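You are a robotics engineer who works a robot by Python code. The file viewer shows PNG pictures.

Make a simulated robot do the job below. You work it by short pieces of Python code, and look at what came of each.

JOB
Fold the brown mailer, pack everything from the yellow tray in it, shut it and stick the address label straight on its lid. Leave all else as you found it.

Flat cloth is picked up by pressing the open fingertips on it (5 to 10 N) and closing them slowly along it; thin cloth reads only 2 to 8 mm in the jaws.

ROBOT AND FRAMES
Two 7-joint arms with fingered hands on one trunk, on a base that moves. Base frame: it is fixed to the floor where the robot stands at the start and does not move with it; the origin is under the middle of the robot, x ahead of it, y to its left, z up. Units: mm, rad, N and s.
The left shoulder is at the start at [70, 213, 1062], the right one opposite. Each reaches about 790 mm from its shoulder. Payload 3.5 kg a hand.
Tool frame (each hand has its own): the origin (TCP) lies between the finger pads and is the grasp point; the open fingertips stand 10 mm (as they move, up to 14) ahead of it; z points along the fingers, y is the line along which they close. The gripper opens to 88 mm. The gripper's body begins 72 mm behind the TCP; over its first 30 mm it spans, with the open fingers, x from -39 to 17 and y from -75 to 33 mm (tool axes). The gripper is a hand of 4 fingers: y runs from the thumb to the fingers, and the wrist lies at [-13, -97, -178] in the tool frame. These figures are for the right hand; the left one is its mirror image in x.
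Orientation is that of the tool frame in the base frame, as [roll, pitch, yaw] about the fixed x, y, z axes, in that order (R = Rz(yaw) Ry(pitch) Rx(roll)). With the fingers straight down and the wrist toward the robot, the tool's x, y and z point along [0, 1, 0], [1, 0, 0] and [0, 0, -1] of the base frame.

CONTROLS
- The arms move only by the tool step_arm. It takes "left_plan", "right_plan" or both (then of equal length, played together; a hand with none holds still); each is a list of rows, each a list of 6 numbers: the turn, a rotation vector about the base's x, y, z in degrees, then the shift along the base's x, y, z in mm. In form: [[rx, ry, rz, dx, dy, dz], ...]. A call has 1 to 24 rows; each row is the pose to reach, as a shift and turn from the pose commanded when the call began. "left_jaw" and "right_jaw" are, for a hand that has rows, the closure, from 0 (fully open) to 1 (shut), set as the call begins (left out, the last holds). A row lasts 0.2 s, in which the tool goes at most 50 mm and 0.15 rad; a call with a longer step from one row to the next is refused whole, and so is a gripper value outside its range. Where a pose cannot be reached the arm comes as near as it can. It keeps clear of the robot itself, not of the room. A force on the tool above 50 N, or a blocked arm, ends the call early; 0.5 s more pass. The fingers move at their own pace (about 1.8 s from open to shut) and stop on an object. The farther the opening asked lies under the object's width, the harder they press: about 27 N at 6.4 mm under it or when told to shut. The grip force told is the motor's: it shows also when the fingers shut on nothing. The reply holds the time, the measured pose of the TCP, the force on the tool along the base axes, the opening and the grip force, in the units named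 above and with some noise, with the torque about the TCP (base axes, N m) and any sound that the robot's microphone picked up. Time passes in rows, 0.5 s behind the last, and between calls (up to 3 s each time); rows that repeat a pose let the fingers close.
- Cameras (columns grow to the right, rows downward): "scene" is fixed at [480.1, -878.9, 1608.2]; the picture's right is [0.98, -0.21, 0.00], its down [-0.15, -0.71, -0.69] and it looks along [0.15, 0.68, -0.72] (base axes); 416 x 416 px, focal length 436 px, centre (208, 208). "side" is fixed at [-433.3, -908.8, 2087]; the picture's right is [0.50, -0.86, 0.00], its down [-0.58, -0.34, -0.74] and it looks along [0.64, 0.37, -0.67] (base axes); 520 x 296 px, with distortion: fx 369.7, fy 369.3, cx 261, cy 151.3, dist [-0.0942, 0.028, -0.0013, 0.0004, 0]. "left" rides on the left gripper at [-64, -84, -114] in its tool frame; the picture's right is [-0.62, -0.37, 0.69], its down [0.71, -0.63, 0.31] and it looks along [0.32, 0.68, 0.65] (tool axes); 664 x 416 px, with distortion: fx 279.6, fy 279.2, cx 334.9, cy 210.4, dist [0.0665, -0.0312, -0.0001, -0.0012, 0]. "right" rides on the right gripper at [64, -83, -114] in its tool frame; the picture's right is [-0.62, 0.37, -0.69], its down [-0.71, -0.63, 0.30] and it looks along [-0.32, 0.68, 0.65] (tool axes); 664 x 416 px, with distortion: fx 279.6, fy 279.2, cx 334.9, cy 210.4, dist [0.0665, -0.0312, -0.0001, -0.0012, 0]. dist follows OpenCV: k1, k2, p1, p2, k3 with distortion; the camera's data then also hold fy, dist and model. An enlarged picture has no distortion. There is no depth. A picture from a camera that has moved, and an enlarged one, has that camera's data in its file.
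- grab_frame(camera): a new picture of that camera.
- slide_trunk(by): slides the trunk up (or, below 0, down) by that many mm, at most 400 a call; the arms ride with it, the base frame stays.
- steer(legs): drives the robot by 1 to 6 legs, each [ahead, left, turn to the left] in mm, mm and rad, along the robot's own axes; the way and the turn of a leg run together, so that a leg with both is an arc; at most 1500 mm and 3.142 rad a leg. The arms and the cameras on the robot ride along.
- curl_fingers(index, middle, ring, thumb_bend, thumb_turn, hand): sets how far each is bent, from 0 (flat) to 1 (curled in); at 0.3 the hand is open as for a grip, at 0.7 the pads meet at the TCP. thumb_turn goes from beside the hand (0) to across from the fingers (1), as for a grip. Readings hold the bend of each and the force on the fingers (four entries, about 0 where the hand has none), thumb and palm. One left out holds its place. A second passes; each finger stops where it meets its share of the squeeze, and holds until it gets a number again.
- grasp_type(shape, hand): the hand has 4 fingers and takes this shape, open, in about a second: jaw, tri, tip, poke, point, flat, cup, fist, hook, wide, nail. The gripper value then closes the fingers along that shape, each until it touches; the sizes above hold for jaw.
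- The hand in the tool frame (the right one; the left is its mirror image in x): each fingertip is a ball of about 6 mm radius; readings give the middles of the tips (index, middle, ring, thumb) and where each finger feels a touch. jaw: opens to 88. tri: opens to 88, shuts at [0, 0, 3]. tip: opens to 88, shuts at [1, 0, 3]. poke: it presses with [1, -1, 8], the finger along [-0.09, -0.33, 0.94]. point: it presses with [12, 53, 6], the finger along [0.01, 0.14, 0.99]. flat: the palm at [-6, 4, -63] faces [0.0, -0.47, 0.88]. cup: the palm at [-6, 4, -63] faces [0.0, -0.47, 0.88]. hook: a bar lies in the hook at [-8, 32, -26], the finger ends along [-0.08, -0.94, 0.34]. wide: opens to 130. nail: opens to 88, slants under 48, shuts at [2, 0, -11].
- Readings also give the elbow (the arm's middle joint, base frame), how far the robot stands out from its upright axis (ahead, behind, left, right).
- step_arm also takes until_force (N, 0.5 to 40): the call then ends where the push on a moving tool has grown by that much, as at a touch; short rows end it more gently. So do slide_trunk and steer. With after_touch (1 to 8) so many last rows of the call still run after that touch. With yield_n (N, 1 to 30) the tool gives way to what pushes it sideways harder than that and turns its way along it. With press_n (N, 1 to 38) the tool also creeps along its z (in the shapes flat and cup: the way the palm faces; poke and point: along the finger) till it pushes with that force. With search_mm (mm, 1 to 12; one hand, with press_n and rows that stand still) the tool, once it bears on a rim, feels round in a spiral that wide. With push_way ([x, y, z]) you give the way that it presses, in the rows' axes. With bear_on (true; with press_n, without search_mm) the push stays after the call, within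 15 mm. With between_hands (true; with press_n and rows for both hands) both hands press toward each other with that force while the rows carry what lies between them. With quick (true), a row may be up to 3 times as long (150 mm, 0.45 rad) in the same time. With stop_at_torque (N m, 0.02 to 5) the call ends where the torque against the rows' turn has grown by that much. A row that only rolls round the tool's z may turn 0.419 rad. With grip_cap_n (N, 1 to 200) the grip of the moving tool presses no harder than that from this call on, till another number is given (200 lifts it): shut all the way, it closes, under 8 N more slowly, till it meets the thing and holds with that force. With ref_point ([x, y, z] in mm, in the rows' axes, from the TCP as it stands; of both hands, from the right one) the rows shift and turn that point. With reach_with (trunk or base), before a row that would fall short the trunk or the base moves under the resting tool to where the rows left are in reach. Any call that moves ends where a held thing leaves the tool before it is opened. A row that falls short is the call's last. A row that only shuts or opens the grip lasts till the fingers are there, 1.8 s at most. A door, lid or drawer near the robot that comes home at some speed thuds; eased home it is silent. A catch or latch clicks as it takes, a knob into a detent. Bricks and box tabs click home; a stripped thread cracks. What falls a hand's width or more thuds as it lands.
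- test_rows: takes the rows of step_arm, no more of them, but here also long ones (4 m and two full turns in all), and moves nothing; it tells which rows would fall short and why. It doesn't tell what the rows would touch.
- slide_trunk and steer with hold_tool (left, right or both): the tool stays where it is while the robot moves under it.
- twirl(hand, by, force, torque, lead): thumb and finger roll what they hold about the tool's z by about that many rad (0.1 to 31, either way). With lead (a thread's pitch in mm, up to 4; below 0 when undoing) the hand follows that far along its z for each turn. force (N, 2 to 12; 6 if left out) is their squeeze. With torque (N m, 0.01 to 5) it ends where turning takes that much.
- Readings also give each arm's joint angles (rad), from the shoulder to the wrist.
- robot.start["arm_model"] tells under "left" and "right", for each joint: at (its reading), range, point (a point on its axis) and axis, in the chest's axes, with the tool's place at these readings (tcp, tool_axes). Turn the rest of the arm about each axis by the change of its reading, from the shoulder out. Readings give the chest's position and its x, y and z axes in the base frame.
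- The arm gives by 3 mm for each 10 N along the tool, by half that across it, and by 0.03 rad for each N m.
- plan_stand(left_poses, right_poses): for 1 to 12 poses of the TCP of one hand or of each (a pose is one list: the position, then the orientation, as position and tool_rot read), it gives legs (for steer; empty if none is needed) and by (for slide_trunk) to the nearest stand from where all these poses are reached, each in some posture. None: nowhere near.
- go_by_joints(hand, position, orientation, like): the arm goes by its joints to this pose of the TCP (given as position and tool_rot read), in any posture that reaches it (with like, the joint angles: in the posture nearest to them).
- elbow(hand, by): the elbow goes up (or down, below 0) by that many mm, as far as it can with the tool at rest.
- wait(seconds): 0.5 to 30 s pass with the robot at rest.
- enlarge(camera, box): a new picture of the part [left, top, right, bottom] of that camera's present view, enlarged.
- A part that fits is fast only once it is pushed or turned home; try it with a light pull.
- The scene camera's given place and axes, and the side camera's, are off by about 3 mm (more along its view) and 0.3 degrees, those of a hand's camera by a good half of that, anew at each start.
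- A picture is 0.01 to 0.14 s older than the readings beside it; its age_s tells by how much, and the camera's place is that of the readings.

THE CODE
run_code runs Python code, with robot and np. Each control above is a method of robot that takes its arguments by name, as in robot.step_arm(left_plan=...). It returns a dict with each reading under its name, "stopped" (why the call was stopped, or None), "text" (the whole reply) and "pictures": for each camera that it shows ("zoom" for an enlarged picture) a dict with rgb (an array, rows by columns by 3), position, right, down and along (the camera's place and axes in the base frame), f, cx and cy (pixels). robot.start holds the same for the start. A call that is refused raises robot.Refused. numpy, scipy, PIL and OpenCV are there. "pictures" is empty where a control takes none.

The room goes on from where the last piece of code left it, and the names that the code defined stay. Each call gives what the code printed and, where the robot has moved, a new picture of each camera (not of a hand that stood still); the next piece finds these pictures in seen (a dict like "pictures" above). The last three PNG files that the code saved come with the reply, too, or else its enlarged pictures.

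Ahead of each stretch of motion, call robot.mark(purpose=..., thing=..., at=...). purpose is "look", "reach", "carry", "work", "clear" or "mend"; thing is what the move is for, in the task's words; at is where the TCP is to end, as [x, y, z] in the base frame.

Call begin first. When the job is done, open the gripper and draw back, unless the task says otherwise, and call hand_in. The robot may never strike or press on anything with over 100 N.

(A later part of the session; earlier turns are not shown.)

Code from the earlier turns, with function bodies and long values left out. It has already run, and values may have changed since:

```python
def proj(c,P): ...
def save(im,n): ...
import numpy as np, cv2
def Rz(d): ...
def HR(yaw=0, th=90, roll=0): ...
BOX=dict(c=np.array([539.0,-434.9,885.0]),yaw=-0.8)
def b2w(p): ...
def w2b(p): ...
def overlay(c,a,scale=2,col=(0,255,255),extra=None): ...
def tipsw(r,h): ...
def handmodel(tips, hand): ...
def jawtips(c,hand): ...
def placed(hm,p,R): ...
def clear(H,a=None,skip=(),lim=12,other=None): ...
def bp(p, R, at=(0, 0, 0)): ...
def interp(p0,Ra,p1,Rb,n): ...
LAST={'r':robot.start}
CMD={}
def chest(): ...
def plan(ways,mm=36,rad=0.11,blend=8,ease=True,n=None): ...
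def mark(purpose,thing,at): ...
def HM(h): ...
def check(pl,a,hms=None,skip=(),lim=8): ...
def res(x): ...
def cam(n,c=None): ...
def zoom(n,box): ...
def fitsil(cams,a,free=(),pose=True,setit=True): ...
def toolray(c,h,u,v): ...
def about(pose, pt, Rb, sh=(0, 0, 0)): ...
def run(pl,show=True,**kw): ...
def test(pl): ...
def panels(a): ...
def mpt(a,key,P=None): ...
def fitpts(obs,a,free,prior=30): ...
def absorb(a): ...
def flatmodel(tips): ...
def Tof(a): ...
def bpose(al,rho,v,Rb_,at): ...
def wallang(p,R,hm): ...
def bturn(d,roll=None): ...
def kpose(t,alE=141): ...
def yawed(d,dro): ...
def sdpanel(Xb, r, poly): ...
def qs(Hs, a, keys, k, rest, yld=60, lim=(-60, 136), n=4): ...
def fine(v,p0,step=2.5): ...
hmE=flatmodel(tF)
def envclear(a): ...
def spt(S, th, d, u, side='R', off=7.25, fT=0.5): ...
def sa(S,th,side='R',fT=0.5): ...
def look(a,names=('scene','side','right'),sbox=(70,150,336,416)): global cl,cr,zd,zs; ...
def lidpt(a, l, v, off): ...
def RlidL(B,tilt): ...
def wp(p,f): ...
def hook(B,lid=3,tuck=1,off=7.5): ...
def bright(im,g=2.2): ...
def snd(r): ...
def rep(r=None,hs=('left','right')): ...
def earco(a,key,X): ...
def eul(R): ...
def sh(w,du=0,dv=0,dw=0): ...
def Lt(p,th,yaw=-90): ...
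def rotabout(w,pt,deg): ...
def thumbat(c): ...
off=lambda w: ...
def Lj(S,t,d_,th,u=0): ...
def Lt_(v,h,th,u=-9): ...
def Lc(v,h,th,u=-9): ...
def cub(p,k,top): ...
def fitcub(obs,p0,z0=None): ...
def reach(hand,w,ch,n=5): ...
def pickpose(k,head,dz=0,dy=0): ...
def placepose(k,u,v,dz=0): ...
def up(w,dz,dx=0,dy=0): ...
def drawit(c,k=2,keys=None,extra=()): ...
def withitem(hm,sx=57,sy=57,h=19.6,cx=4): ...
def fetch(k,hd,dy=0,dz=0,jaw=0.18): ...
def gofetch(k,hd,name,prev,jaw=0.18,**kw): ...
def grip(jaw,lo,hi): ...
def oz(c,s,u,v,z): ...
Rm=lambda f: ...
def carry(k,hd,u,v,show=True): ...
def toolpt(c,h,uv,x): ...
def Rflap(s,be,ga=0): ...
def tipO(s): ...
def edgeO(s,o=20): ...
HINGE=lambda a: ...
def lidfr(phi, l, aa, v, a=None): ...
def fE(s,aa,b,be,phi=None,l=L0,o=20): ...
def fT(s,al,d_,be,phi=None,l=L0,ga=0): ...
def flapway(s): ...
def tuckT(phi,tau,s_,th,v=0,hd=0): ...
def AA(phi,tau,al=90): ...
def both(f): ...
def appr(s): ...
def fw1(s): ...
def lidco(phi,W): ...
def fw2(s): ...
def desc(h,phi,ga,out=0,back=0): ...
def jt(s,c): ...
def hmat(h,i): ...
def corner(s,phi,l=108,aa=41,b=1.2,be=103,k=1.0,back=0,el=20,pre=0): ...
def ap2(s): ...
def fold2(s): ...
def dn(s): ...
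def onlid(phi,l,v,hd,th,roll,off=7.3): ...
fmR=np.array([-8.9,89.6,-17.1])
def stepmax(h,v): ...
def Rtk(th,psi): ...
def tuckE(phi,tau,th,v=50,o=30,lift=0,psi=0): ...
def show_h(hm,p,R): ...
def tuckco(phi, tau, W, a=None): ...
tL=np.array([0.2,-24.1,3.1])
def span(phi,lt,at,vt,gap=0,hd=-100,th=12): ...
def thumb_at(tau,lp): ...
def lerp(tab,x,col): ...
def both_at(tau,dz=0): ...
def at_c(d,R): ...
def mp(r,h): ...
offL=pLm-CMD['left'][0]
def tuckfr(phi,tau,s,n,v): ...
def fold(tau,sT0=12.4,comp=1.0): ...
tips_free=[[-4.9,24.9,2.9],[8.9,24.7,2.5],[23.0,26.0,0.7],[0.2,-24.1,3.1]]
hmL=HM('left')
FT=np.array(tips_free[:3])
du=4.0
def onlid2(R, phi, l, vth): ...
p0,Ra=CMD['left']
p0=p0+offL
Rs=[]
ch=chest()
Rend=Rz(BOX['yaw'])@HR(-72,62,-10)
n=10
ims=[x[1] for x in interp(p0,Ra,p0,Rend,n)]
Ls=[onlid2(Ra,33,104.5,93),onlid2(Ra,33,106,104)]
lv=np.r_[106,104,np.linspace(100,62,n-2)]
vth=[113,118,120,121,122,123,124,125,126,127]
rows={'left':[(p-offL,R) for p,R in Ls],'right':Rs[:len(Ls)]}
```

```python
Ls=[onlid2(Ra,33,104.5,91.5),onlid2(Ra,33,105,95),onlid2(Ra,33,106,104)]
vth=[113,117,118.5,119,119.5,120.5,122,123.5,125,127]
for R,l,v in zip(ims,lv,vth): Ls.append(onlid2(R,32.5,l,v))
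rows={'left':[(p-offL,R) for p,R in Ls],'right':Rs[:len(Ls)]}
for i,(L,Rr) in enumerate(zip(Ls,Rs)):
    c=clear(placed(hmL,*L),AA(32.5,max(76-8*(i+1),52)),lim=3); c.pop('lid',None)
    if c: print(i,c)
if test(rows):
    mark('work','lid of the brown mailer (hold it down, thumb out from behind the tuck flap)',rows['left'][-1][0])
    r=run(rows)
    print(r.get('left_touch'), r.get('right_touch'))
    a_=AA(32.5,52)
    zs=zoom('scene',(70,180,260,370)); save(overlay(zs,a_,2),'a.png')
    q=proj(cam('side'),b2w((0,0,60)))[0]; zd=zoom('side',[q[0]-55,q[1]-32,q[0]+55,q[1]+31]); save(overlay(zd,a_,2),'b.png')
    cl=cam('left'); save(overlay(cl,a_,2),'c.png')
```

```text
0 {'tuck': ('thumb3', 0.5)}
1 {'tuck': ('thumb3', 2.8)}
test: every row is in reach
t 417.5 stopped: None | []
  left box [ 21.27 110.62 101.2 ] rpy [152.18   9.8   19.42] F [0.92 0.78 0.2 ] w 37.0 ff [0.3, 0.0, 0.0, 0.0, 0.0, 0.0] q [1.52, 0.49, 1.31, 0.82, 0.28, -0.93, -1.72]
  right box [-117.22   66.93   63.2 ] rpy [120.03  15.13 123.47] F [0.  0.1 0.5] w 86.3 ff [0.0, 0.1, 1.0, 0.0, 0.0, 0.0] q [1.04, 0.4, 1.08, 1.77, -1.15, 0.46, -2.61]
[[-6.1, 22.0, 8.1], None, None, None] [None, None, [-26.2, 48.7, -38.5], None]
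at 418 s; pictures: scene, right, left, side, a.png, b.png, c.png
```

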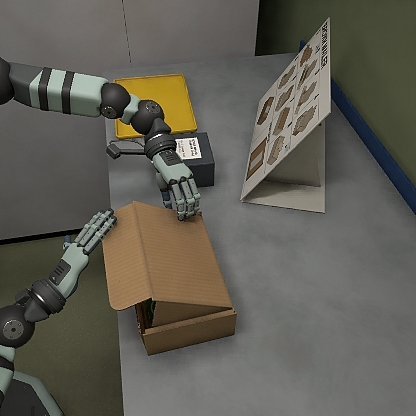

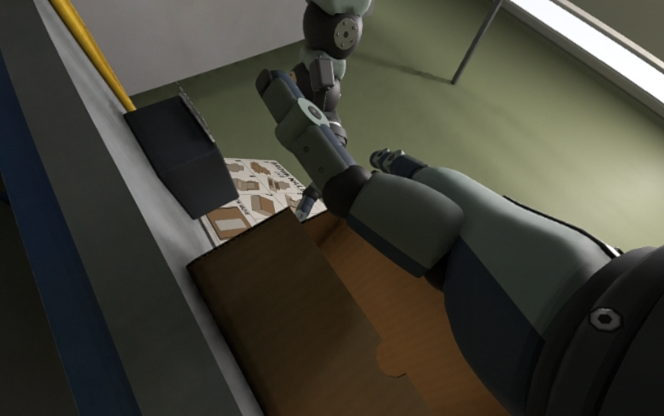

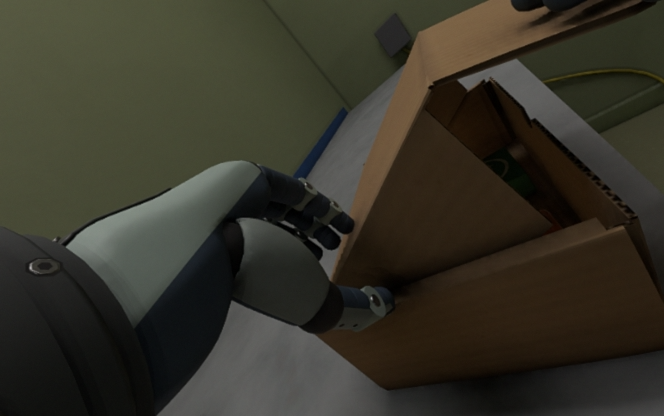

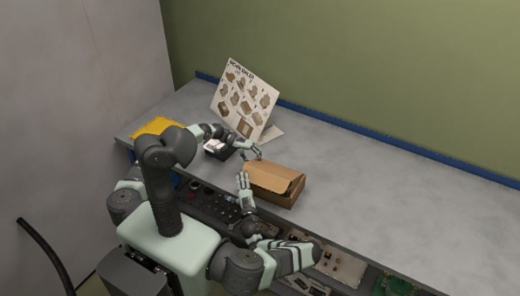

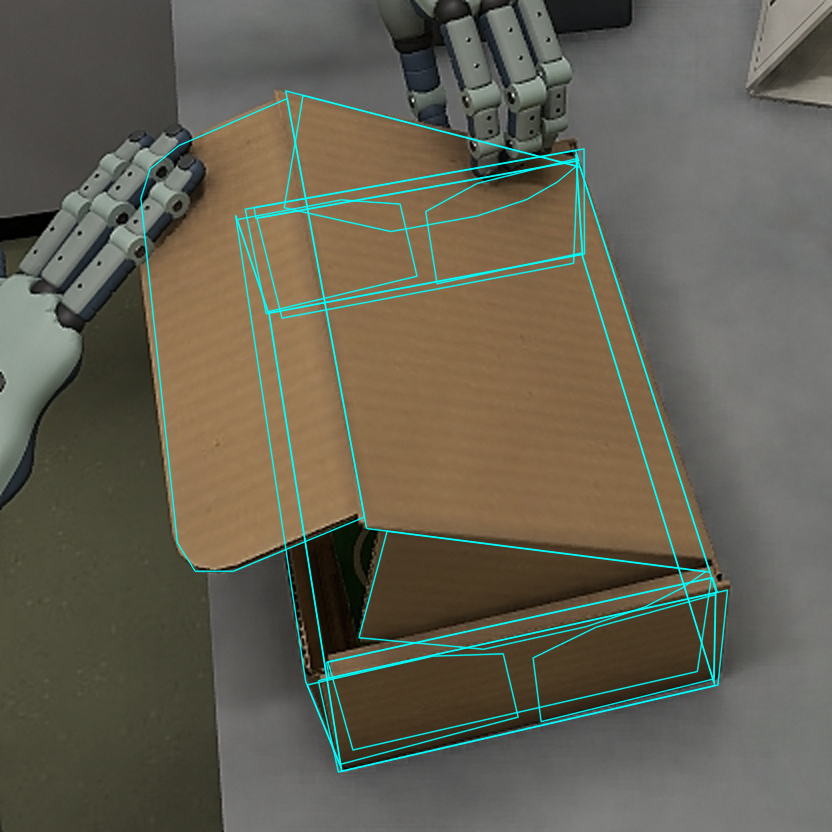

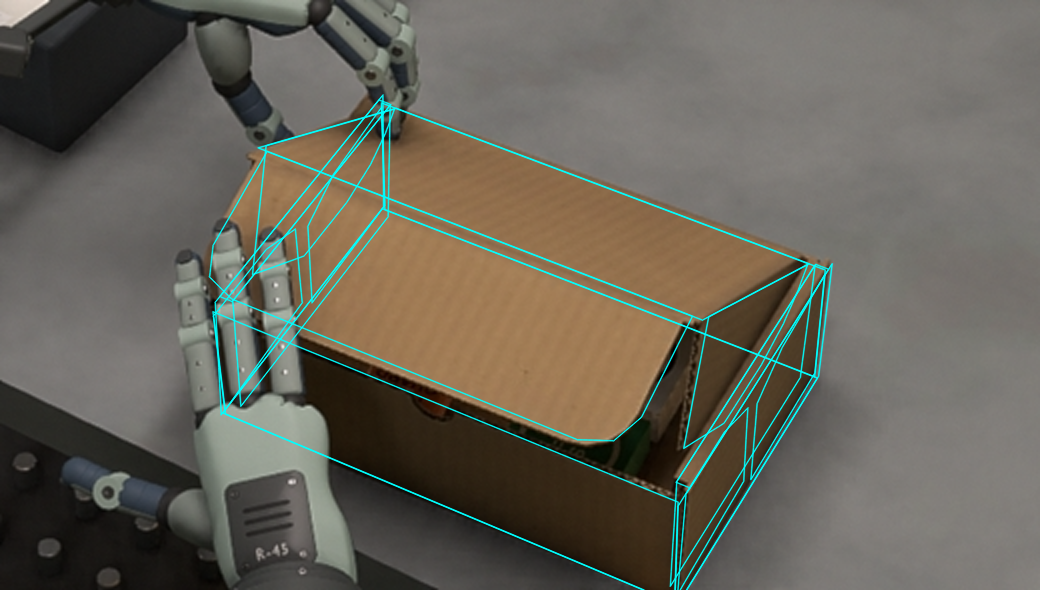

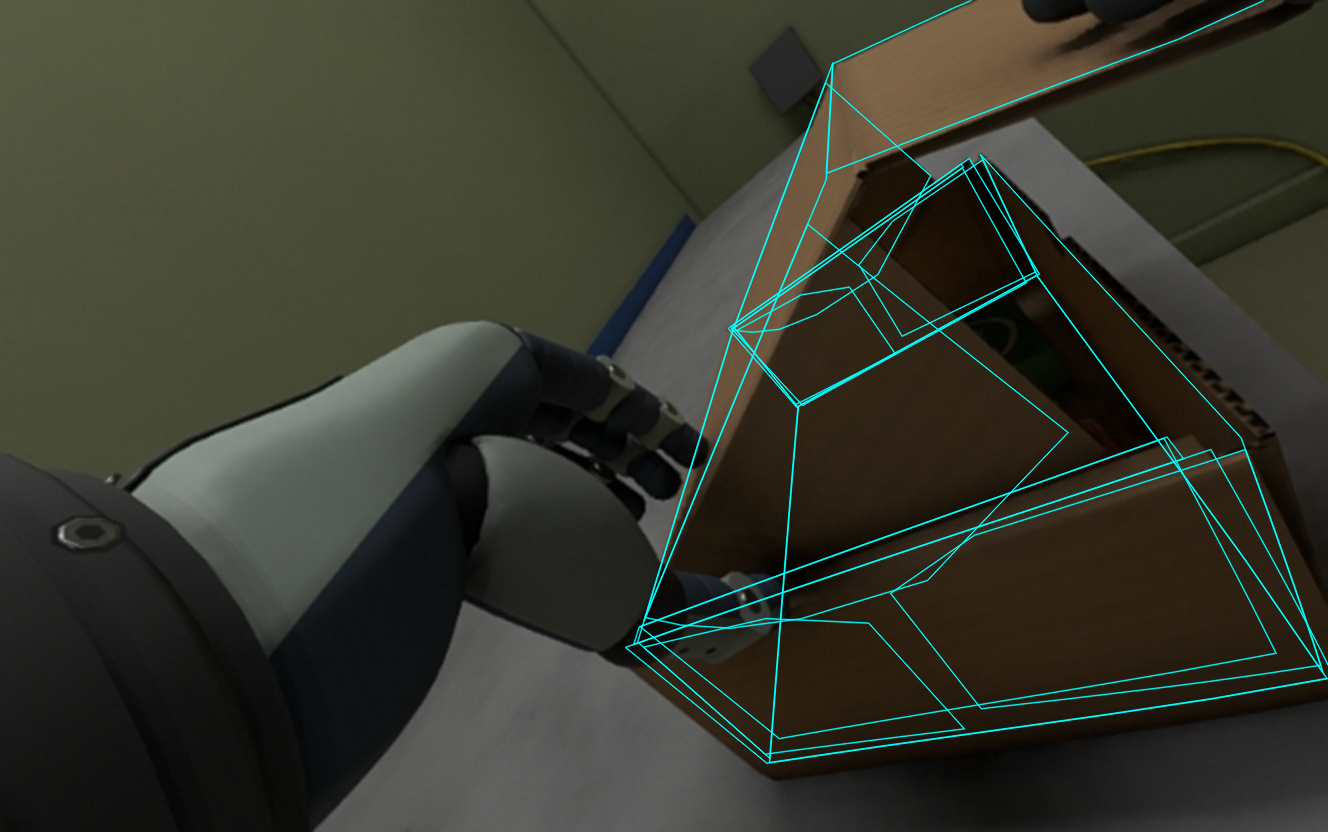

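```python
obs=[(zs,2,(362,526),('lid',3)),(zs,2,(276,92),('lid',2)),(zs,2,(177,545),('tuck',5)),(zs,2,(196,567),('tuck',6)),(zs,2,(228,568),('tuck',7)),
(zs,2,(709,563),('lid',0)),(zs,2,(341,770),('SR',0)),(zs,2,(718,682),('SR',1)),(zs,2,(729,586),('SR',2)),(zs,2,(322,680),('SR',3)),(zs,2,(575,142),('SL',2)),
(zd,2,(697,321),('lid',3)),(zd,2,(250,156),('lid',2)),(zd,2,(831,263),('SR',2)),(zd,2,(817,378),('SR',1)),(zd,2,(580,438),('tuck',5)),(zd,2,(641,412),('tuck',7)),
(cl,2,(860,174),('lid',2)),(cl,2,(835,64),('lid',3)),(cl,2,(1272,432),('F',2)),(cl,2,(980,157),('F',3)),(cl,2,(1250,451),('SL',3)),(cl,2,(776,776),('SL',1))]
a1=fitpts(obs,AA(31,52),['lid','tuck','B','F','tu','tv','rz'])
A=dict(absorb(a1))
r=LAST['r']; phi=180-A['B']-A['lid']; tau=A['tuck']; print(phi,tau, HINGE(A), panels(A)['F'][2])
for h in ('left','right'):
  for t in tipsw(r,h):
    print(h,w2b(t),'tuck',tuckco(phi,tau,t),'lid',lidco(phi,t)[:2])
pR,RR=mp(r,'right'); pLm,RLm=mp(r,'left'); print(tuckco(phi,tau,pR+RR@np.array([-26.2,48.7,-38.5])))
print(pR-CMD['right'][0], pLm-CMD['left'][0])
save(overlay(zs,A,2),'a.png');save(overlay(cl,A,2),'b.png')
```

```text
{'lid': 55.9, 'tuck': 49.3, 'B': 92.1, 'F': 85.2, 'tu': -1.4, 'tv': 1.9, 'rz': 1.1}
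res mm [1.5, 0.3, 1.8, 1.9, 1.2, 0.3, 0.5, 2.2, 1.9, 0.9, 1.3, 1.2, 1.0, 2.9, 3.6, 1.5, 2.0, 1.9, 0.8, 0.7, 1.2, 2.9, 1.9]
BOX {'c': array([ 528.28, -409.38,  881.  ]), 'yaw': 2.6}
32.00000000000001 49.3 [73.95  0.   73.75] [-82.98 115.7   73.54]
left [ 29.06  84.47 109.84] tuck [-65.03 -65.15  84.47] lid [57.2 -6.8]
left [ 41.33  89.23 108.87] tuck [-76.46 -69.73  89.23] lid [ 46.3 -12.5]
left [ 55.01  93.28 108.63] tuck [-89.45 -74.03  93.28] lid [ 34.5 -19.5]
left [ 16.17 128.34  87.24] tuck [-46.01 -82.9  128.34] lid [56.2 19.2]
right [-111.07  106.17  138.42] tuck [ 60.26   3.8  106.17] lid [191.2  43.2]
right [-94.18  94.7  148.92] tuck [41.01  8.8  94.7 ] lid [182.4  25.4]
right [-91.07  74.6  150.45] tuck [37.59  9.35 74.6 ] lid [180.6  22.4]
right [-186.78  119.15   72.37] tuck [152.18 -36.75 119.15] lid [220.4 139.3]
[69.08 -2.96 54.7 ]
[-1.73  1.66  0.29] [-0.6   2.02 -1.54]
at 418 s; pictures: a.png, b.png
```

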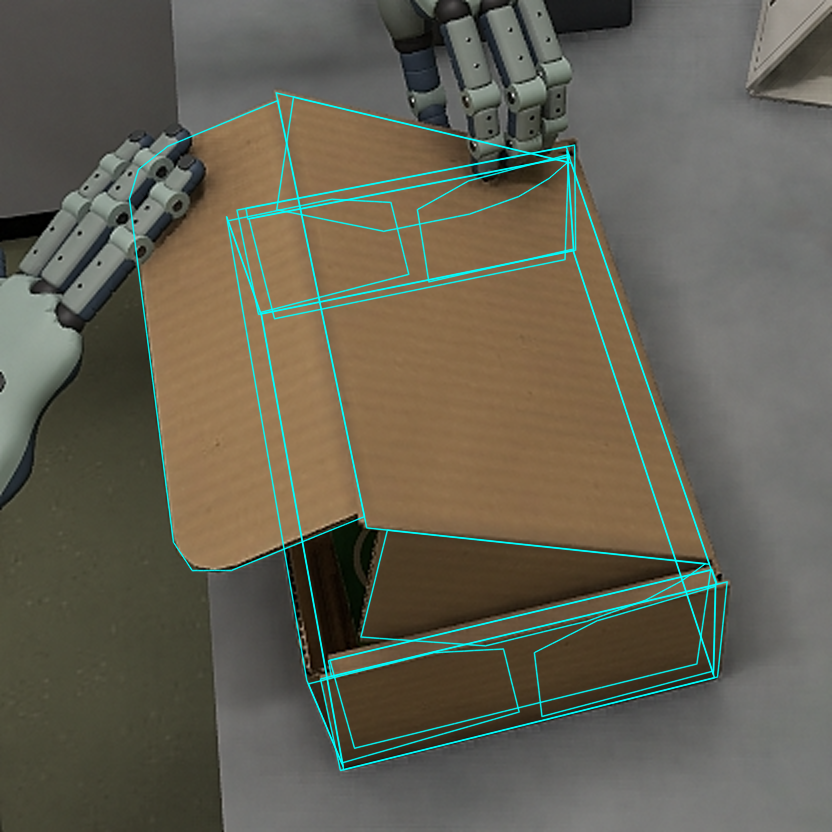

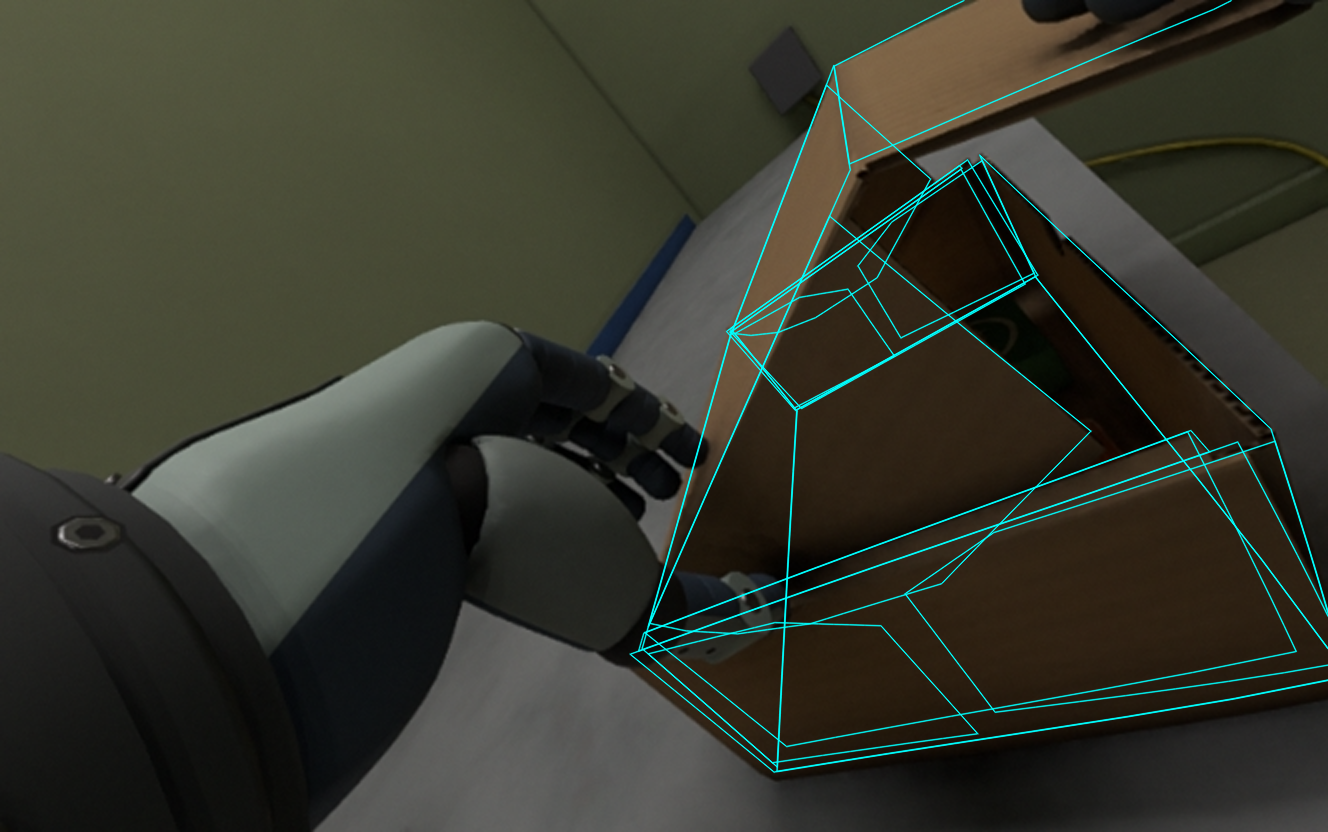

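```python
offR=np.array([-1.8,1.8,0.4])
def tuckM(phi,tau,s,n,v,th,psi=35): 
    p,R=bp(tuckfr(phi,tau,s,n,v),Rtk(th,psi),fmR); return p-offR,R
print('now',tuckco(31.3,51.5,CMD['right'][0]+offR+CMD['right'][1]@fmR))
tb=[(56,31.5,45,10.5,93,23),(62,31.7,48,8.5,91,19),(68,32.2,50,6.5,90,15),(75,32.8,50,4.8,89,12),(82,33.3,50,4.5,89,13),(88,33.6,50,4.8,89,16),(94,33.9,50,5.0,89,19),(99,34.1,50,5.3,89,22),(103,34.2,50,5.6,89,24),(105,34.2,50,5.7,89,25)]
rows={'right':[tuckM(p_,t_,s_,n_,v_,th_) for t_,p_,s_,n_,v_,th_ in tb]}
HL=placed(HM('left'),pLm,RLm)
for (t_,p_,*_),(p,R) in zip(tb,rows['right']):
    print(t_,w2b(p).round(0),'tip',w2b(p+offR+R@fmR).round(0),clear(placed(hmE,p+offR,R),AA(p_,t_),lim=12,other=HL))
check(rows,AA(35,40),hms={'right':hmE},lim=-50)
print([stepmax(h,rows[h]) for h in rows], test(rows))
```

```text
now [40.48 12.46 94.19]
56 [-111.   64.   56.] tip [-98.  93. 142.] {'tuck': ('ring1', -1.2)}
62 [-105.   62.   48.] tip [-99.  91. 135.] {'tuck': ('ring1', -2.2)}
68 [-97.  61.  41.] tip [-96.  90. 129.] {'tuck': ('ring2', -3.5)}
75 [-87.  60.  37.] tip [-92.  89. 124.] {'tuck': ('ring2', -4.0)}
82 [-84.  60.  33.] tip [-87.  89. 121.] {'tuck': ('ring3', -4.7)}
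88 [-85.  60.  30.] tip [-83.  89. 118.] {'tuck': ('ring3', -5.0)}
94 [-85.  60.  28.] tip [-79.  89. 116.] {'tuck': ('ring3', -5.3)}
99 [-86.  60.  27.] tip [-75.  89. 114.] {'tuck': ('ring3', -5.5)}
103 [-87.  60.  26.] tip [-73.  89. 113.] {'tuck': ('ring3', -5.4)}
105 [-87.  60.  26.] tip [-71.  89. 112.] {'tuck': ('ring3', -5.5)}
right 10 rows; ik err 0.0 margin 0.23 q end [ 0.98  0.38  1.11  1.53 -1.07  0.32 -2.44]
test: every row is in reach
[(np.float64(10.7), np.float64(0.07))] True
at 418 s; pictures: scene, side
```

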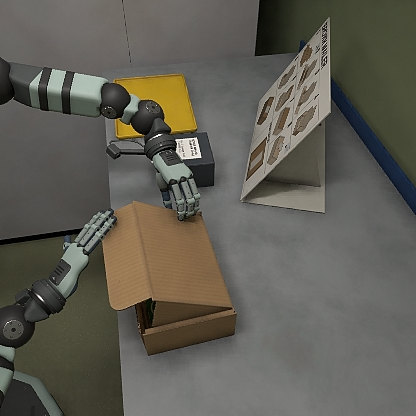

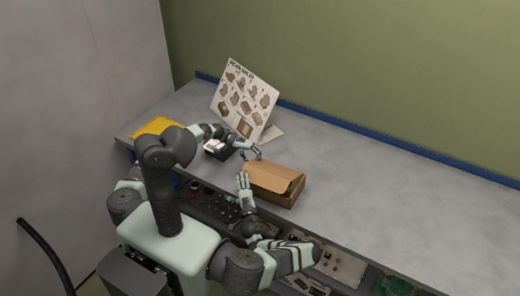

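```python
mark('work','tuck flap of the brown mailer (push it inside the front wall)',rows['right'][-1][0])
r=run(rows)
print(r.get('left_touch'), r.get('right_touch'))
a_=AA(32,104)
zs=zoom('scene',(70,180,260,370)); save(overlay(zs,a_,2),'a.png')
q=proj(cam('side'),b2w((0,0,60)))[0]; zd=zoom('side',[q[0]-55,q[1]-32,q[0]+55,q[1]+31]); save(overlay(zd,a_,2),'b.png')
cl=cam('left'); save(overlay(cl,a_,2),'c.png')
```

```text
t 420.1 stopped: None | []
  left box [ 23.88 106.6  101.9 ] rpy [152.23  10.03  19.31] F [-0.99  0.35 -0.4 ] w 37.0 ff [0.0, 0.0, 0.0, 0.0, 0.0, 0.1] q [1.52, 0.5, 1.31, 0.82, 0.28, -0.93, -1.72]
  right box [-88.6   61.16  25.5 ] rpy [118.95  15.07 124.56] F [-1.09  0.15  0.9 ] w 86.9 ff [0.0, 1.0, 0.7, 0.0, 0.0, 0.0] q [0.99, 0.37, 1.09, 1.54, -1.09, 0.33, -2.45]
None [None, [-8.6, 72.8, -19.2], [-28.1, 78.1, -17.7], None]
at 420 s; pictures: scene, right, side, a.png, b.png, c.png
```

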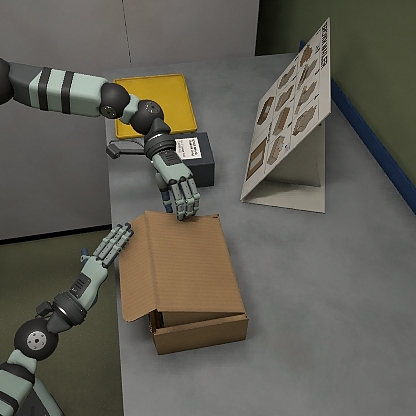

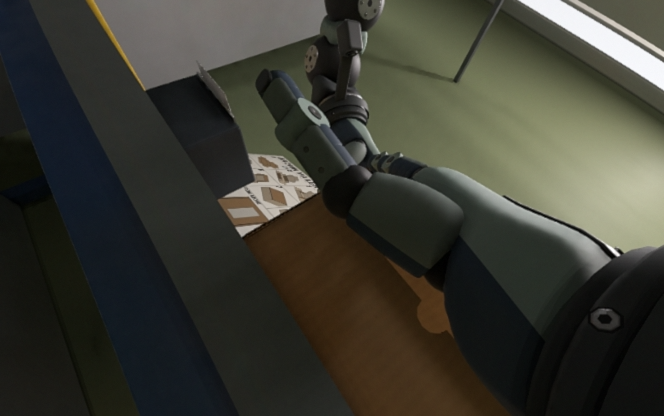

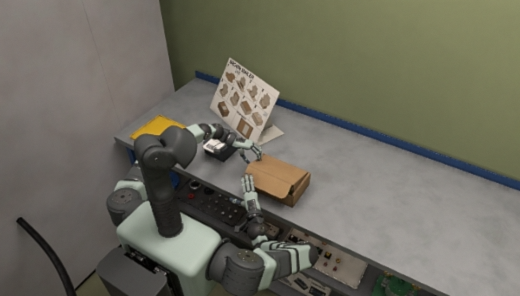

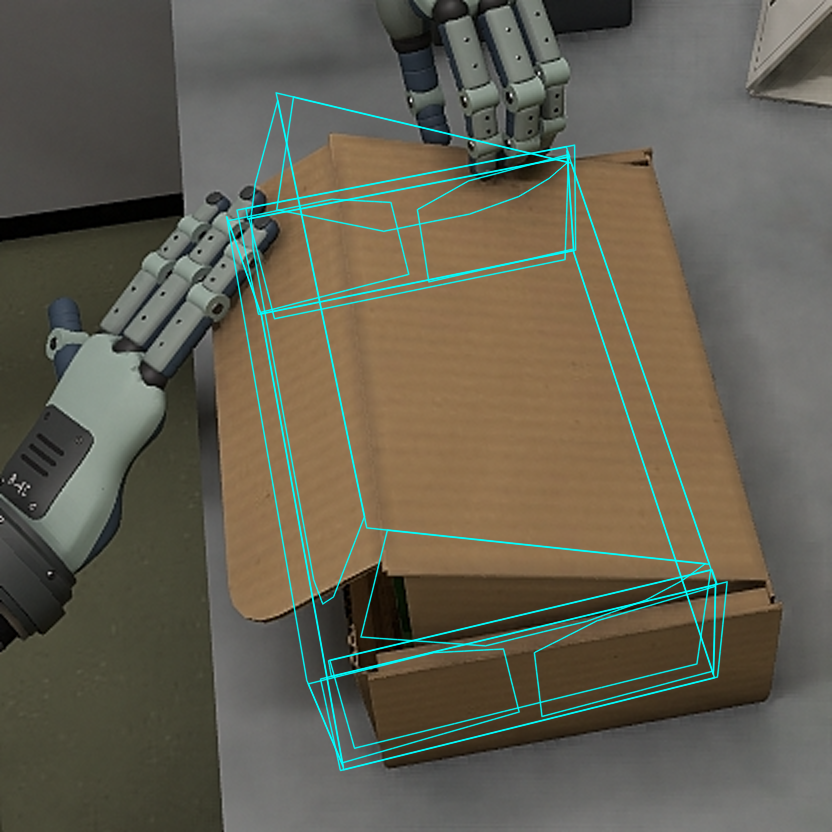

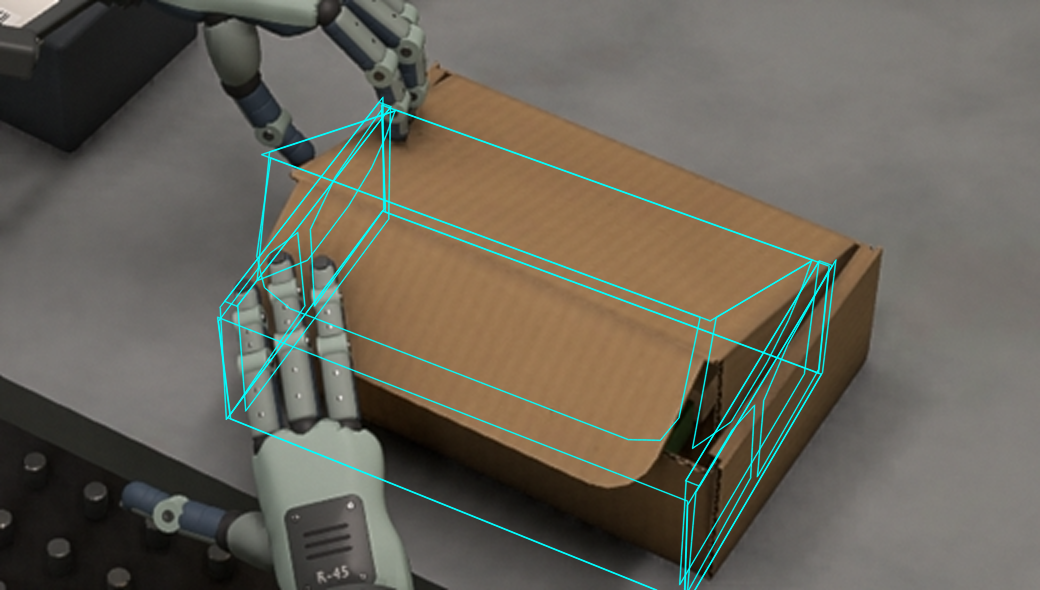

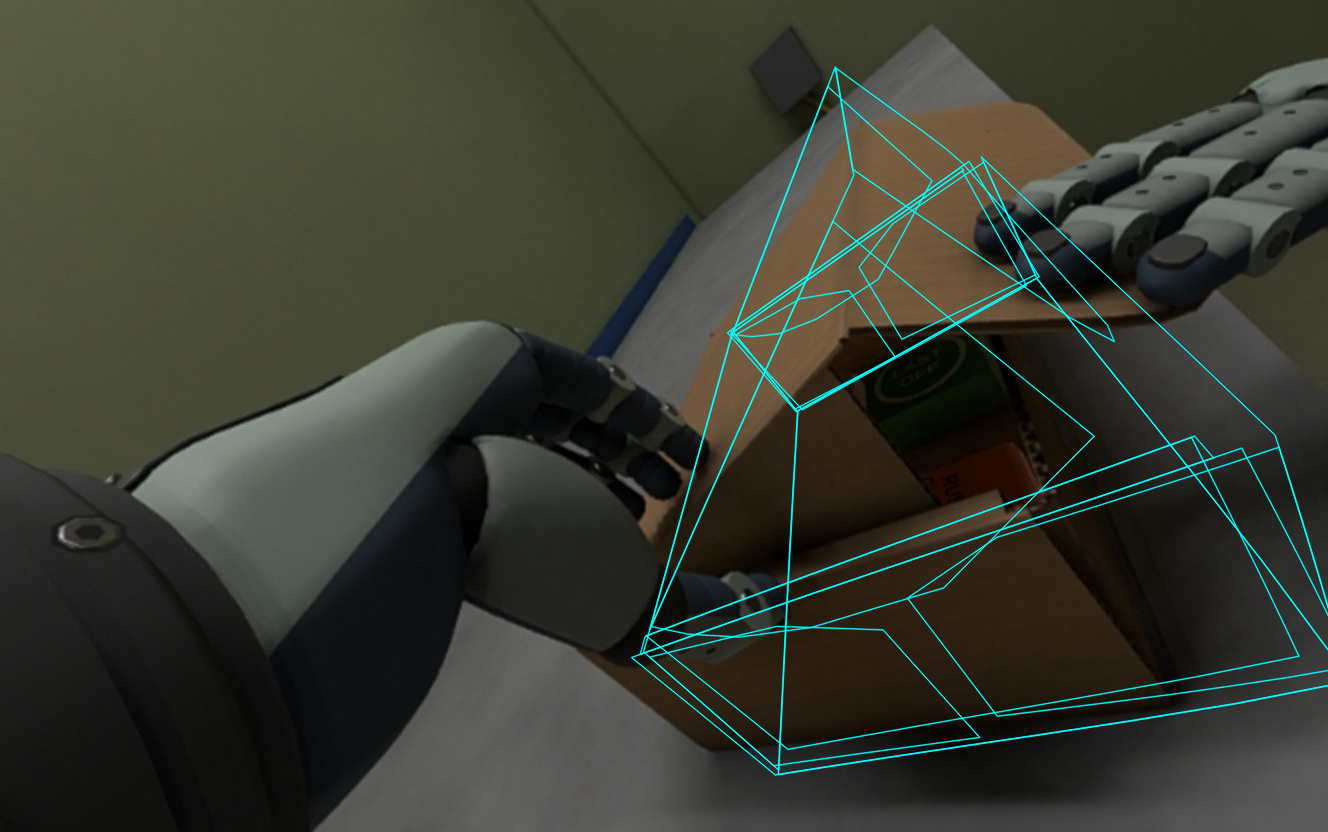

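```python
obs=[(zs,2,(383,573),('lid',3)),(zs,2,(331,135),('lid',2)),(zs,2,(231,600),('tuck',5)),(zs,2,(243,618),('tuck',6)),(zs,2,(272,617),('tuck',7)),
(zs,2,(765,581),('lid',0)),(zs,2,(387,766),('SR',0)),(zs,2,(768,699),('SR',1)),(zs,2,(781,605),('SR',2)),(zs,2,(370,679),('SR',3)),(zs,2,(651,149),('SL',2)),
(zd,2,(718,362),('lid',3)),(zd,2,(291,174),('lid',2)),(zd,2,(881,251),('SR',2)),(zd,2,(866,360),('SR',1)),(zd,2,(712,577),('SR',0)),(zd,2,(439,65),('SL',2)),(zd,2,(603,487),('tuck',5)),
(cl,2,(846,338),('lid',2)),(cl,2,(1168,707),('SL',0)),(cl,2,(1040,520),('SL',3)),(cl,2,(714,750),('SL',1))]
a1=fitpts(obs,dict(AA(20,52),tu=28),['lid','tuck','B','tu','tv','rz'])
A=dict(absorb(a1))
r=LAST['r']; phi=180-A['B']-A['lid']; tau=A['tuck']; print(phi,tau, HINGE(A), panels(A)['F'][2])
for h in ('left','right'):
  for t in tipsw(r,h):
    print(h,w2b(t),'tuck',tuckco(phi,tau,t),'lid',lidco(phi,t)[:2])
save(overlay(zs,A,2),'a.png');save(overlay(cl,A,2),'b.png')
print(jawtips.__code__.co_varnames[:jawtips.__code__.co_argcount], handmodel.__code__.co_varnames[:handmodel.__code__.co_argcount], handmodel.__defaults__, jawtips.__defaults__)
```

```text
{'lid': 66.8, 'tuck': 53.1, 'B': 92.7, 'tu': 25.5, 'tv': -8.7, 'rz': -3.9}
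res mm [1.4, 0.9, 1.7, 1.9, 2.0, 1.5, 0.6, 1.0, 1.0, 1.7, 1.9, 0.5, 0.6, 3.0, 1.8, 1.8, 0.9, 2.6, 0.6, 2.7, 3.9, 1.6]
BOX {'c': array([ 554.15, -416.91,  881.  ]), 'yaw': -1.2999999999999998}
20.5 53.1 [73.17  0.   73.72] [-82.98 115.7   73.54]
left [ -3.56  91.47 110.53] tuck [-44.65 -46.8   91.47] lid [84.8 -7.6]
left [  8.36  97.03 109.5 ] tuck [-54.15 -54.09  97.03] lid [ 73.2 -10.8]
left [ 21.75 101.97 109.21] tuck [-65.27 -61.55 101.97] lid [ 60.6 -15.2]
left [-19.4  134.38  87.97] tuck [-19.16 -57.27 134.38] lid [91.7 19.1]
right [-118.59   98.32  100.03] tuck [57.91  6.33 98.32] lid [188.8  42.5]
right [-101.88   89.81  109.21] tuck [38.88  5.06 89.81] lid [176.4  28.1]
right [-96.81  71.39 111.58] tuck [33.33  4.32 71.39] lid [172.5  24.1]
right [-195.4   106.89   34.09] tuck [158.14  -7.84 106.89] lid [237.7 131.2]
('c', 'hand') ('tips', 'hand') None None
at 420 s; pictures: a.png, b.png
```

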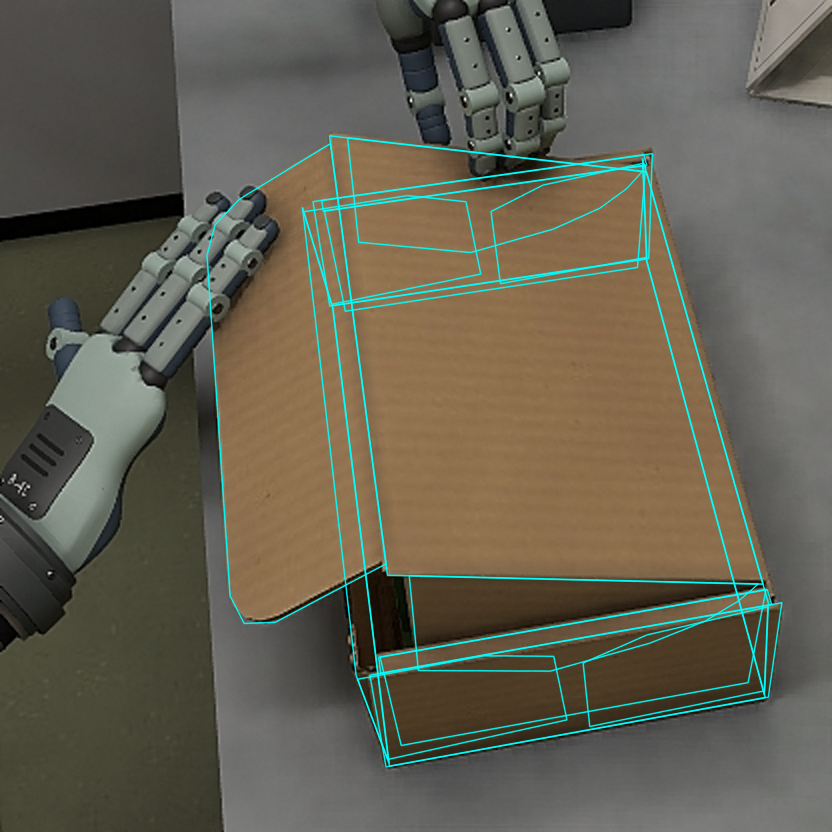

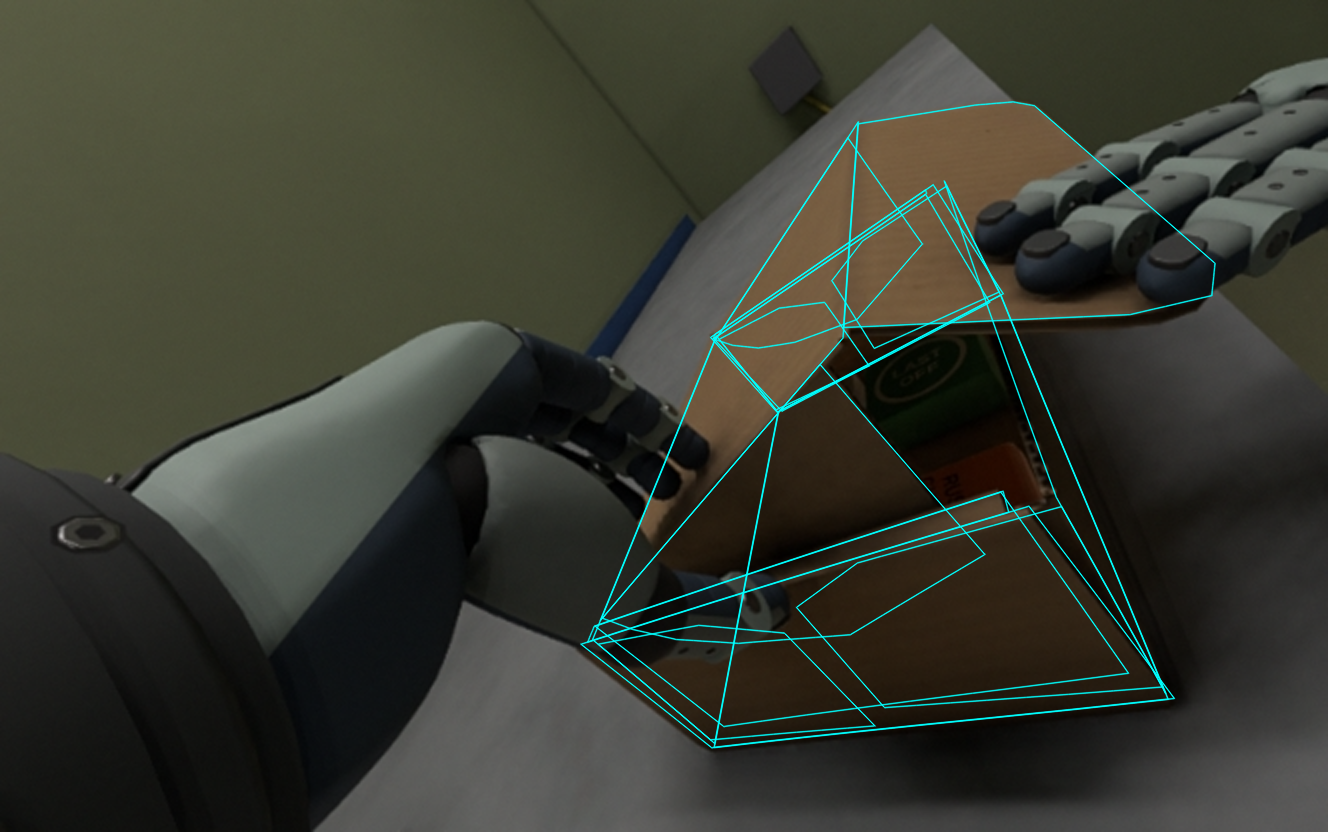

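```python
ch=chest()
for c in (0,0.15,0.3):
    t=jawtips(c,'right'); hm=handmodel(t,'right')
    print(c,np.round(t,1).tolist())
    for nm in ['ring1','ring2','ring3','middle2','middle3']:
        m=hm[2]==nm; print('   ',nm,hm[0][m][[0,-1]].round(1).tolist(),hm[1][m][[0,-1]])
for hd in (0,15,30):
    for th in (100,85):
        out=[]
        for (u,w) in ((-175,135),(-130,86)):
            out.append(reach('right',bp((u,90,w),HR(hd,th)),ch))
        print(hd,th,out)
for hd in (-72,-65,-58):
    R=Rz(BOX['yaw'])@HR(hd,62,-8)
    print(hd,[ (reach('left',onlid2(R,ph,l,127),ch)) for ph,l in ((37,55),(20,55),(0,70))], [round(w2b(onlid2(R,37,55,127)[0]+R@t)[1]) for t in FT])
```

```text
0 [[5.0, 49.0, 2.0], [-9.0, 50.0, 3.0], [-23.0, 50.0, 0.0], [0.0, -50.0, 1.0]]
    ring1 [[-28.0, 24.0, -66.0], [-25.2, 45.6, -32.4]] [8. 7.]
    ring2 [[-25.2, 45.6, -32.4], [-23.8, 50.2, -12.0]] [7.  6.5]
    ring3 [[-23.8, 50.2, -12.0], [-23.0, 50.0, 0.0]] [6.5 6. ]
    middle2 [[-9.5, 42.1, -29.0], [-9.2, 47.7, -8.8]] [7.  6.5]
    middle3 [[-9.2, 47.7, -8.8], [-9.0, 50.0, 3.0]] [6.5 6. ]
0.15 [[5.0, 42.6, 2.2], [-9.0, 43.4, 3.0], [-23.0, 43.4, 0.0], [0.0, -43.6, 1.3]]
    ring1 [[-28.0, 24.0, -66.0], [-25.2, 45.2, -32.3]] [8. 7.]
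    ring2 [[-25.2, 45.2, -32.3], [-23.7, 46.6, -11.5]] [7.  6.5]
    ring3 [[-23.7, 46.6, -11.5], [-23.0, 43.4, 0.0]] [6.5 6. ]
    middle2 [[-9.4, 43.6, -29.7], [-9.2, 45.3, -8.8]] [7.  6.5]
    middle3 [[-9.2, 45.3, -8.8], [-9.0, 43.4, 3.0]] [6.5 6. ]
0.3 [[5.0, 36.1, 2.3], [-9.0, 36.8, 3.0], [-23.0, 36.8, 0.0], [0.0, -37.1, 1.6]]
    ring1 [[-28.0, 24.0, -66.0], [-25.2, 44.2, -31.5]] [8. 7.]
    ring2 [[-25.2, 44.2, -31.5], [-23.7, 42.6, -10.5]] [7.  6.5]
    ring3 [[-23.7, 42.6, -10.5], [-23.0, 36.8, 0.0]] [6.5 6. ]
    middle2 [[-9.4, 42.6, -29.1], [-9.1, 41.3, -8.1]] [7.  6.5]
    middle3 [[-9.1, 41.3, -8.1], [-9.0, 36.8, 3.0]] [6.5 6. ]
0 100 [np.float64(0.02), np.float64(0.15)]
0 85 [np.float64(0.05), np.float64(0.09)]
15 100 [np.float64(0.02), np.float64(0.06)]
15 85 [np.float64(0.03), np.float64(0.07)]
30 100 [np.float64(0.02), np.float64(0.02)]
30 85 [np.float64(0.02), np.float64(0.02)]
-72 [None, None, np.float64(0.73)] [85, 90, 94]
-65 [np.float64(0.49), np.float64(0.65), np.float64(0.95)] [87, 93, 99]
-58 [np.float64(0.81), np.float64(0.9), np.float64(1.06)] [89, 97, 104]
at 420 s; pictures: none, as the robot has not moved
```

```python
for c in (0.45,0.57,0.7):
    t=jawtips(c,'right'); hm=handmodel(t,'right')
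    print(c,np.round(t,1).tolist())
    for nm in ['middle2','middle3','ring2','ring3','index2','index3']:
        m=hm[2]==nm; a_,b_=hm[0][m][[0,-1]]; print('   ',nm,a_.round(1),b_.round(1),'trail %.0f'%np.degrees(np.arctan2(a_[1]-b_[1],b_[2]-a_[2])))
for hd in (-10,0,10,20):
    for th in (80,72,64,56):
        out=[]
        for (u,w) in ((-150,128),(-105,80)):
            out.append(reach('right',bp((u,85,w),HR(hd,th)),ch))
        print(hd,th,out)
print([ (j['range']) for j in robot.start['arm_model']['right']['joints']] if 'joints' in robot.start['arm_model']['right'] else robot.start['arm_model']['right'].keys())
```

```text
0.45 [[5.0, 29.6, 2.4], [-9.0, 30.2, 3.0], [-23.0, 30.2, 0.0], [0.0, -30.6, 1.9]]
    middle2 [ -9.4  39.6 -28.1] [-9.1 36.1 -7.4] trail 10
    middle3 [-9.1 36.1 -7.4] [-9.  30.2  3. ] trail 29
    ring2 [-25.2  41.2 -30.1] [-23.7  37.3  -9.6] trail 11
    ring3 [-23.7  37.3  -9.6] [-23.   30.2   0. ] trail 36
    index2 [  6.3  39.4 -28.4] [ 5.4 35.8 -7.8] trail 10
    index3 [ 5.4 35.8 -7.8] [ 5.  29.6  2.5] trail 31
0.57 [[5.0, 24.5, 2.6], [-9.0, 24.9, 3.0], [-23.0, 24.9, 0.0], [0.0, -25.5, 2.1]]
    middle2 [ -9.4  36.7 -27.3] [-9.1 31.6 -7. ] trail 14
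    middle3 [-9.1 31.6 -7. ] [-9.  24.9  3. ] trail 34
    ring2 [-25.2  38.9 -28.9] [-23.7  33.1  -8.8] trail 16
    ring3 [-23.7  33.1  -8.8] [-23.   24.9   0. ] trail 43
    index2 [  6.3  36.6 -27.5] [ 5.4 31.4 -7.2] trail 14
    index3 [ 5.4 31.4 -7.2] [ 5.  24.5  2.6] trail 35
0.7 [[5.0, 18.9, 2.7], [-9.0, 19.2, 3.0], [-23.0, 19.2, 0.0], [0.0, -19.9, 2.4]]
    middle2 [ -9.4  32.8 -26.5] [-9.1 26.3 -6.6] trail 18
    middle3 [-9.1 26.3 -6.6] [-9.  19.2  3. ] trail 37
    ring2 [-25.2  35.7 -27.7] [-23.7  28.1  -8.1] trail 21
    ring3 [-23.7  28.1  -8.1] [-23.   19.2   0. ] trail 48
    index2 [  6.3  32.8 -26.7] [ 5.4 26.3 -6.8] trail 18
    index3 [ 5.4 26.3 -6.8] [ 5.  18.9  2.7] trail 38
-10 80 [np.float64(0.06), np.float64(0.27)]
-10 72 [np.float64(0.08), np.float64(0.29)]
-10 64 [np.float64(0.09), np.float64(0.29)]
-10 56 [np.float64(0.07), np.float64(0.27)]
0 80 [np.float64(0.11), np.float64(0.15)]
0 72 [np.float64(0.18), np.float64(0.43)]
0 64 [np.float64(0.21), np.float64(0.45)]
0 56 [np.float64(0.22), np.float64(0.43)]
10 80 [np.float64(0.04), np.float64(0.07)]
10 72 [np.float64(0.06), np.float64(0.07)]
10 64 [np.float64(0.3), np.float64(0.27)]
10 56 [np.float64(0.34), np.float64(0.62)]
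20 80 [np.float64(0.04), np.float64(0.06)]
20 72 [np.float64(0.05), np.float64(0.19)]
20 64 [np.float64(0.06), np.float64(0.51)]
20 56 [np.float64(0.2), np.float64(0.71)]
dict_keys(['at', 'range', 'point', 'axis', 'slides', 'tcp', 'tool_axes'])
at 420 s; pictures: none, as the robot has not moved
```

```python
cJ=0.9
tJ=jawtips(cJ,'right'); hmJ=handmodel(tJ,'right')
for nm in ['middle2','middle3','ring2','ring3']:
    m=hmJ[2]==nm; a_,b_=hmJ[0][m][[0,-1]]; print('   ',nm,a_.round(1),b_.round(1),'trail %.0f'%np.degrees(np.arctan2(a_[1]-b_[1],b_[2]-a_[2])))
m=hmJ[2]=='ring2'; pip,dip=hmJ[0][m][[0,-1]]; 
def backpush(phi,tau,th,upc=5,gap=0,v=66,hd=6):
    c=dip+(pip-dip)/np.linalg.norm(pip-dip)*upc
    e=tuckfr(phi,tau,69.5,0,v)
    return bp(e+np.array([-7.6-gap,0,0]),HR(hd,th),c)
ch=chest()
for tau,th in ((50,66),(77,62),(104,58)):
    w=backpush(36,tau,th); print(tau,w2b(w[0]),reach('right',w,ch),clear(placed(hmJ,*w),AA(36,tau),lim=10),[w2b(w[0]+w[1]@np.array(t)).round(0).tolist() for t in tJ])
hov=backpush(36,50,66,gap=12,upc=5)
p0,Ra=CMD['right']
im=interp(p0,Ra,hov[0],hov[1],10)
w1=(b2w((-128,64,62)),im[0][1]); w2=(b2w((-150,68,92)),im[2][1])
plR1=plan({'right':[w1,w2]},mm=26,rad=0.11,blend=6)
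n=len(plR1['right'])
RL2=Rz(BOX['yaw'])@HR(-65,62,-8)
offL=np.array([-0.6,0.5,-1.0])
Lt=onlid2(RL2,36,55,127); Lt=(Lt[0]-offL,Lt[1])
plR1['left']=interp(*CMD['left'],*Lt,n)
print(n,w2b(CMD['left'][0]),w2b(Lt[0]))
for i,(p,R) in enumerate(plR1['right']): print(i,w2b(p).round(0),'tip',w2b(p+R@fmR).round(0),[clear(placed(hmE,p,R),AA(ph,51),lim=3) for ph in (25,30,36)])
check(plR1,AA(36,51),hms={'right':hmE},lim=-50); print(test(plR1))
```

```text
middle2 [ -9.4  25.4 -26.1] [-9.2 17.4 -6.7] trail 22
    middle3 [-9.2 17.4 -6.7] [-9.  10.4  3. ] trail 36
    ring2 [-25.2  28.7 -26.5] [-23.7  19.5  -7.8] trail 26
    ring3 [-23.7  19.5  -7.8] [-23.   10.4   0. ] trail 49
50 [-139.68   88.38  124.48] 0.32 {'tuck': ('ring2', -0.1)} [[-130.0, 94.0, 126.0], [-128.0, 81.0, 126.0], [-128.0, 66.0, 129.0], [-149.0, 87.0, 117.0]]
77 [-123.27   88.53   94.71] 0.48 {'tuck': ('ring2', -0.2)} [[-113.0, 95.0, 97.0], [-112.0, 81.0, 97.0], [-112.0, 67.0, 100.0], [-132.0, 88.0, 87.0]]
104 [-95.36  88.68  74.99] 0.58 {'F': ('middle3', -2.6), 'tuck': ('ring2', -0.2)} [[-86.0, 95.0, 78.0], [-84.0, 81.0, 78.0], [-84.0, 67.0, 80.0], [-103.0, 88.0, 67.0]]
4 [ -8.05 114.64 102.74] [ 26.5  109.29 103.57]
0 [-122.   62.   42.] tip [-103.   90.  127.] [{'tuck': ('ring1', -1.1)}, {'tuck': ('middle3', -4.4)}, {}]
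1 [-130.   64.   63.] tip [-106.   91.  148.] [{}, {}, {'tuck': ('ring2', -7.6)}]
2 [-141.   66.   80.] tip [-110.   91.  162.] [{}, {}, {}]
3 [-150.   68.   92.] tip [-113.   91.  172.] [{}, {}, {}]
right 4 rows; ik err 0.0 margin 0.29 q end [ 1.07  0.36  1.19  1.94 -1.18  0.83 -2.7 ]
left 4 rows; ik err 0.0 margin 0.52 q end [ 1.49  0.34  1.29  0.56  0.21 -0.97 -1.66]
test: every row is in reach
True
at 420 s; pictures: scene, side
```

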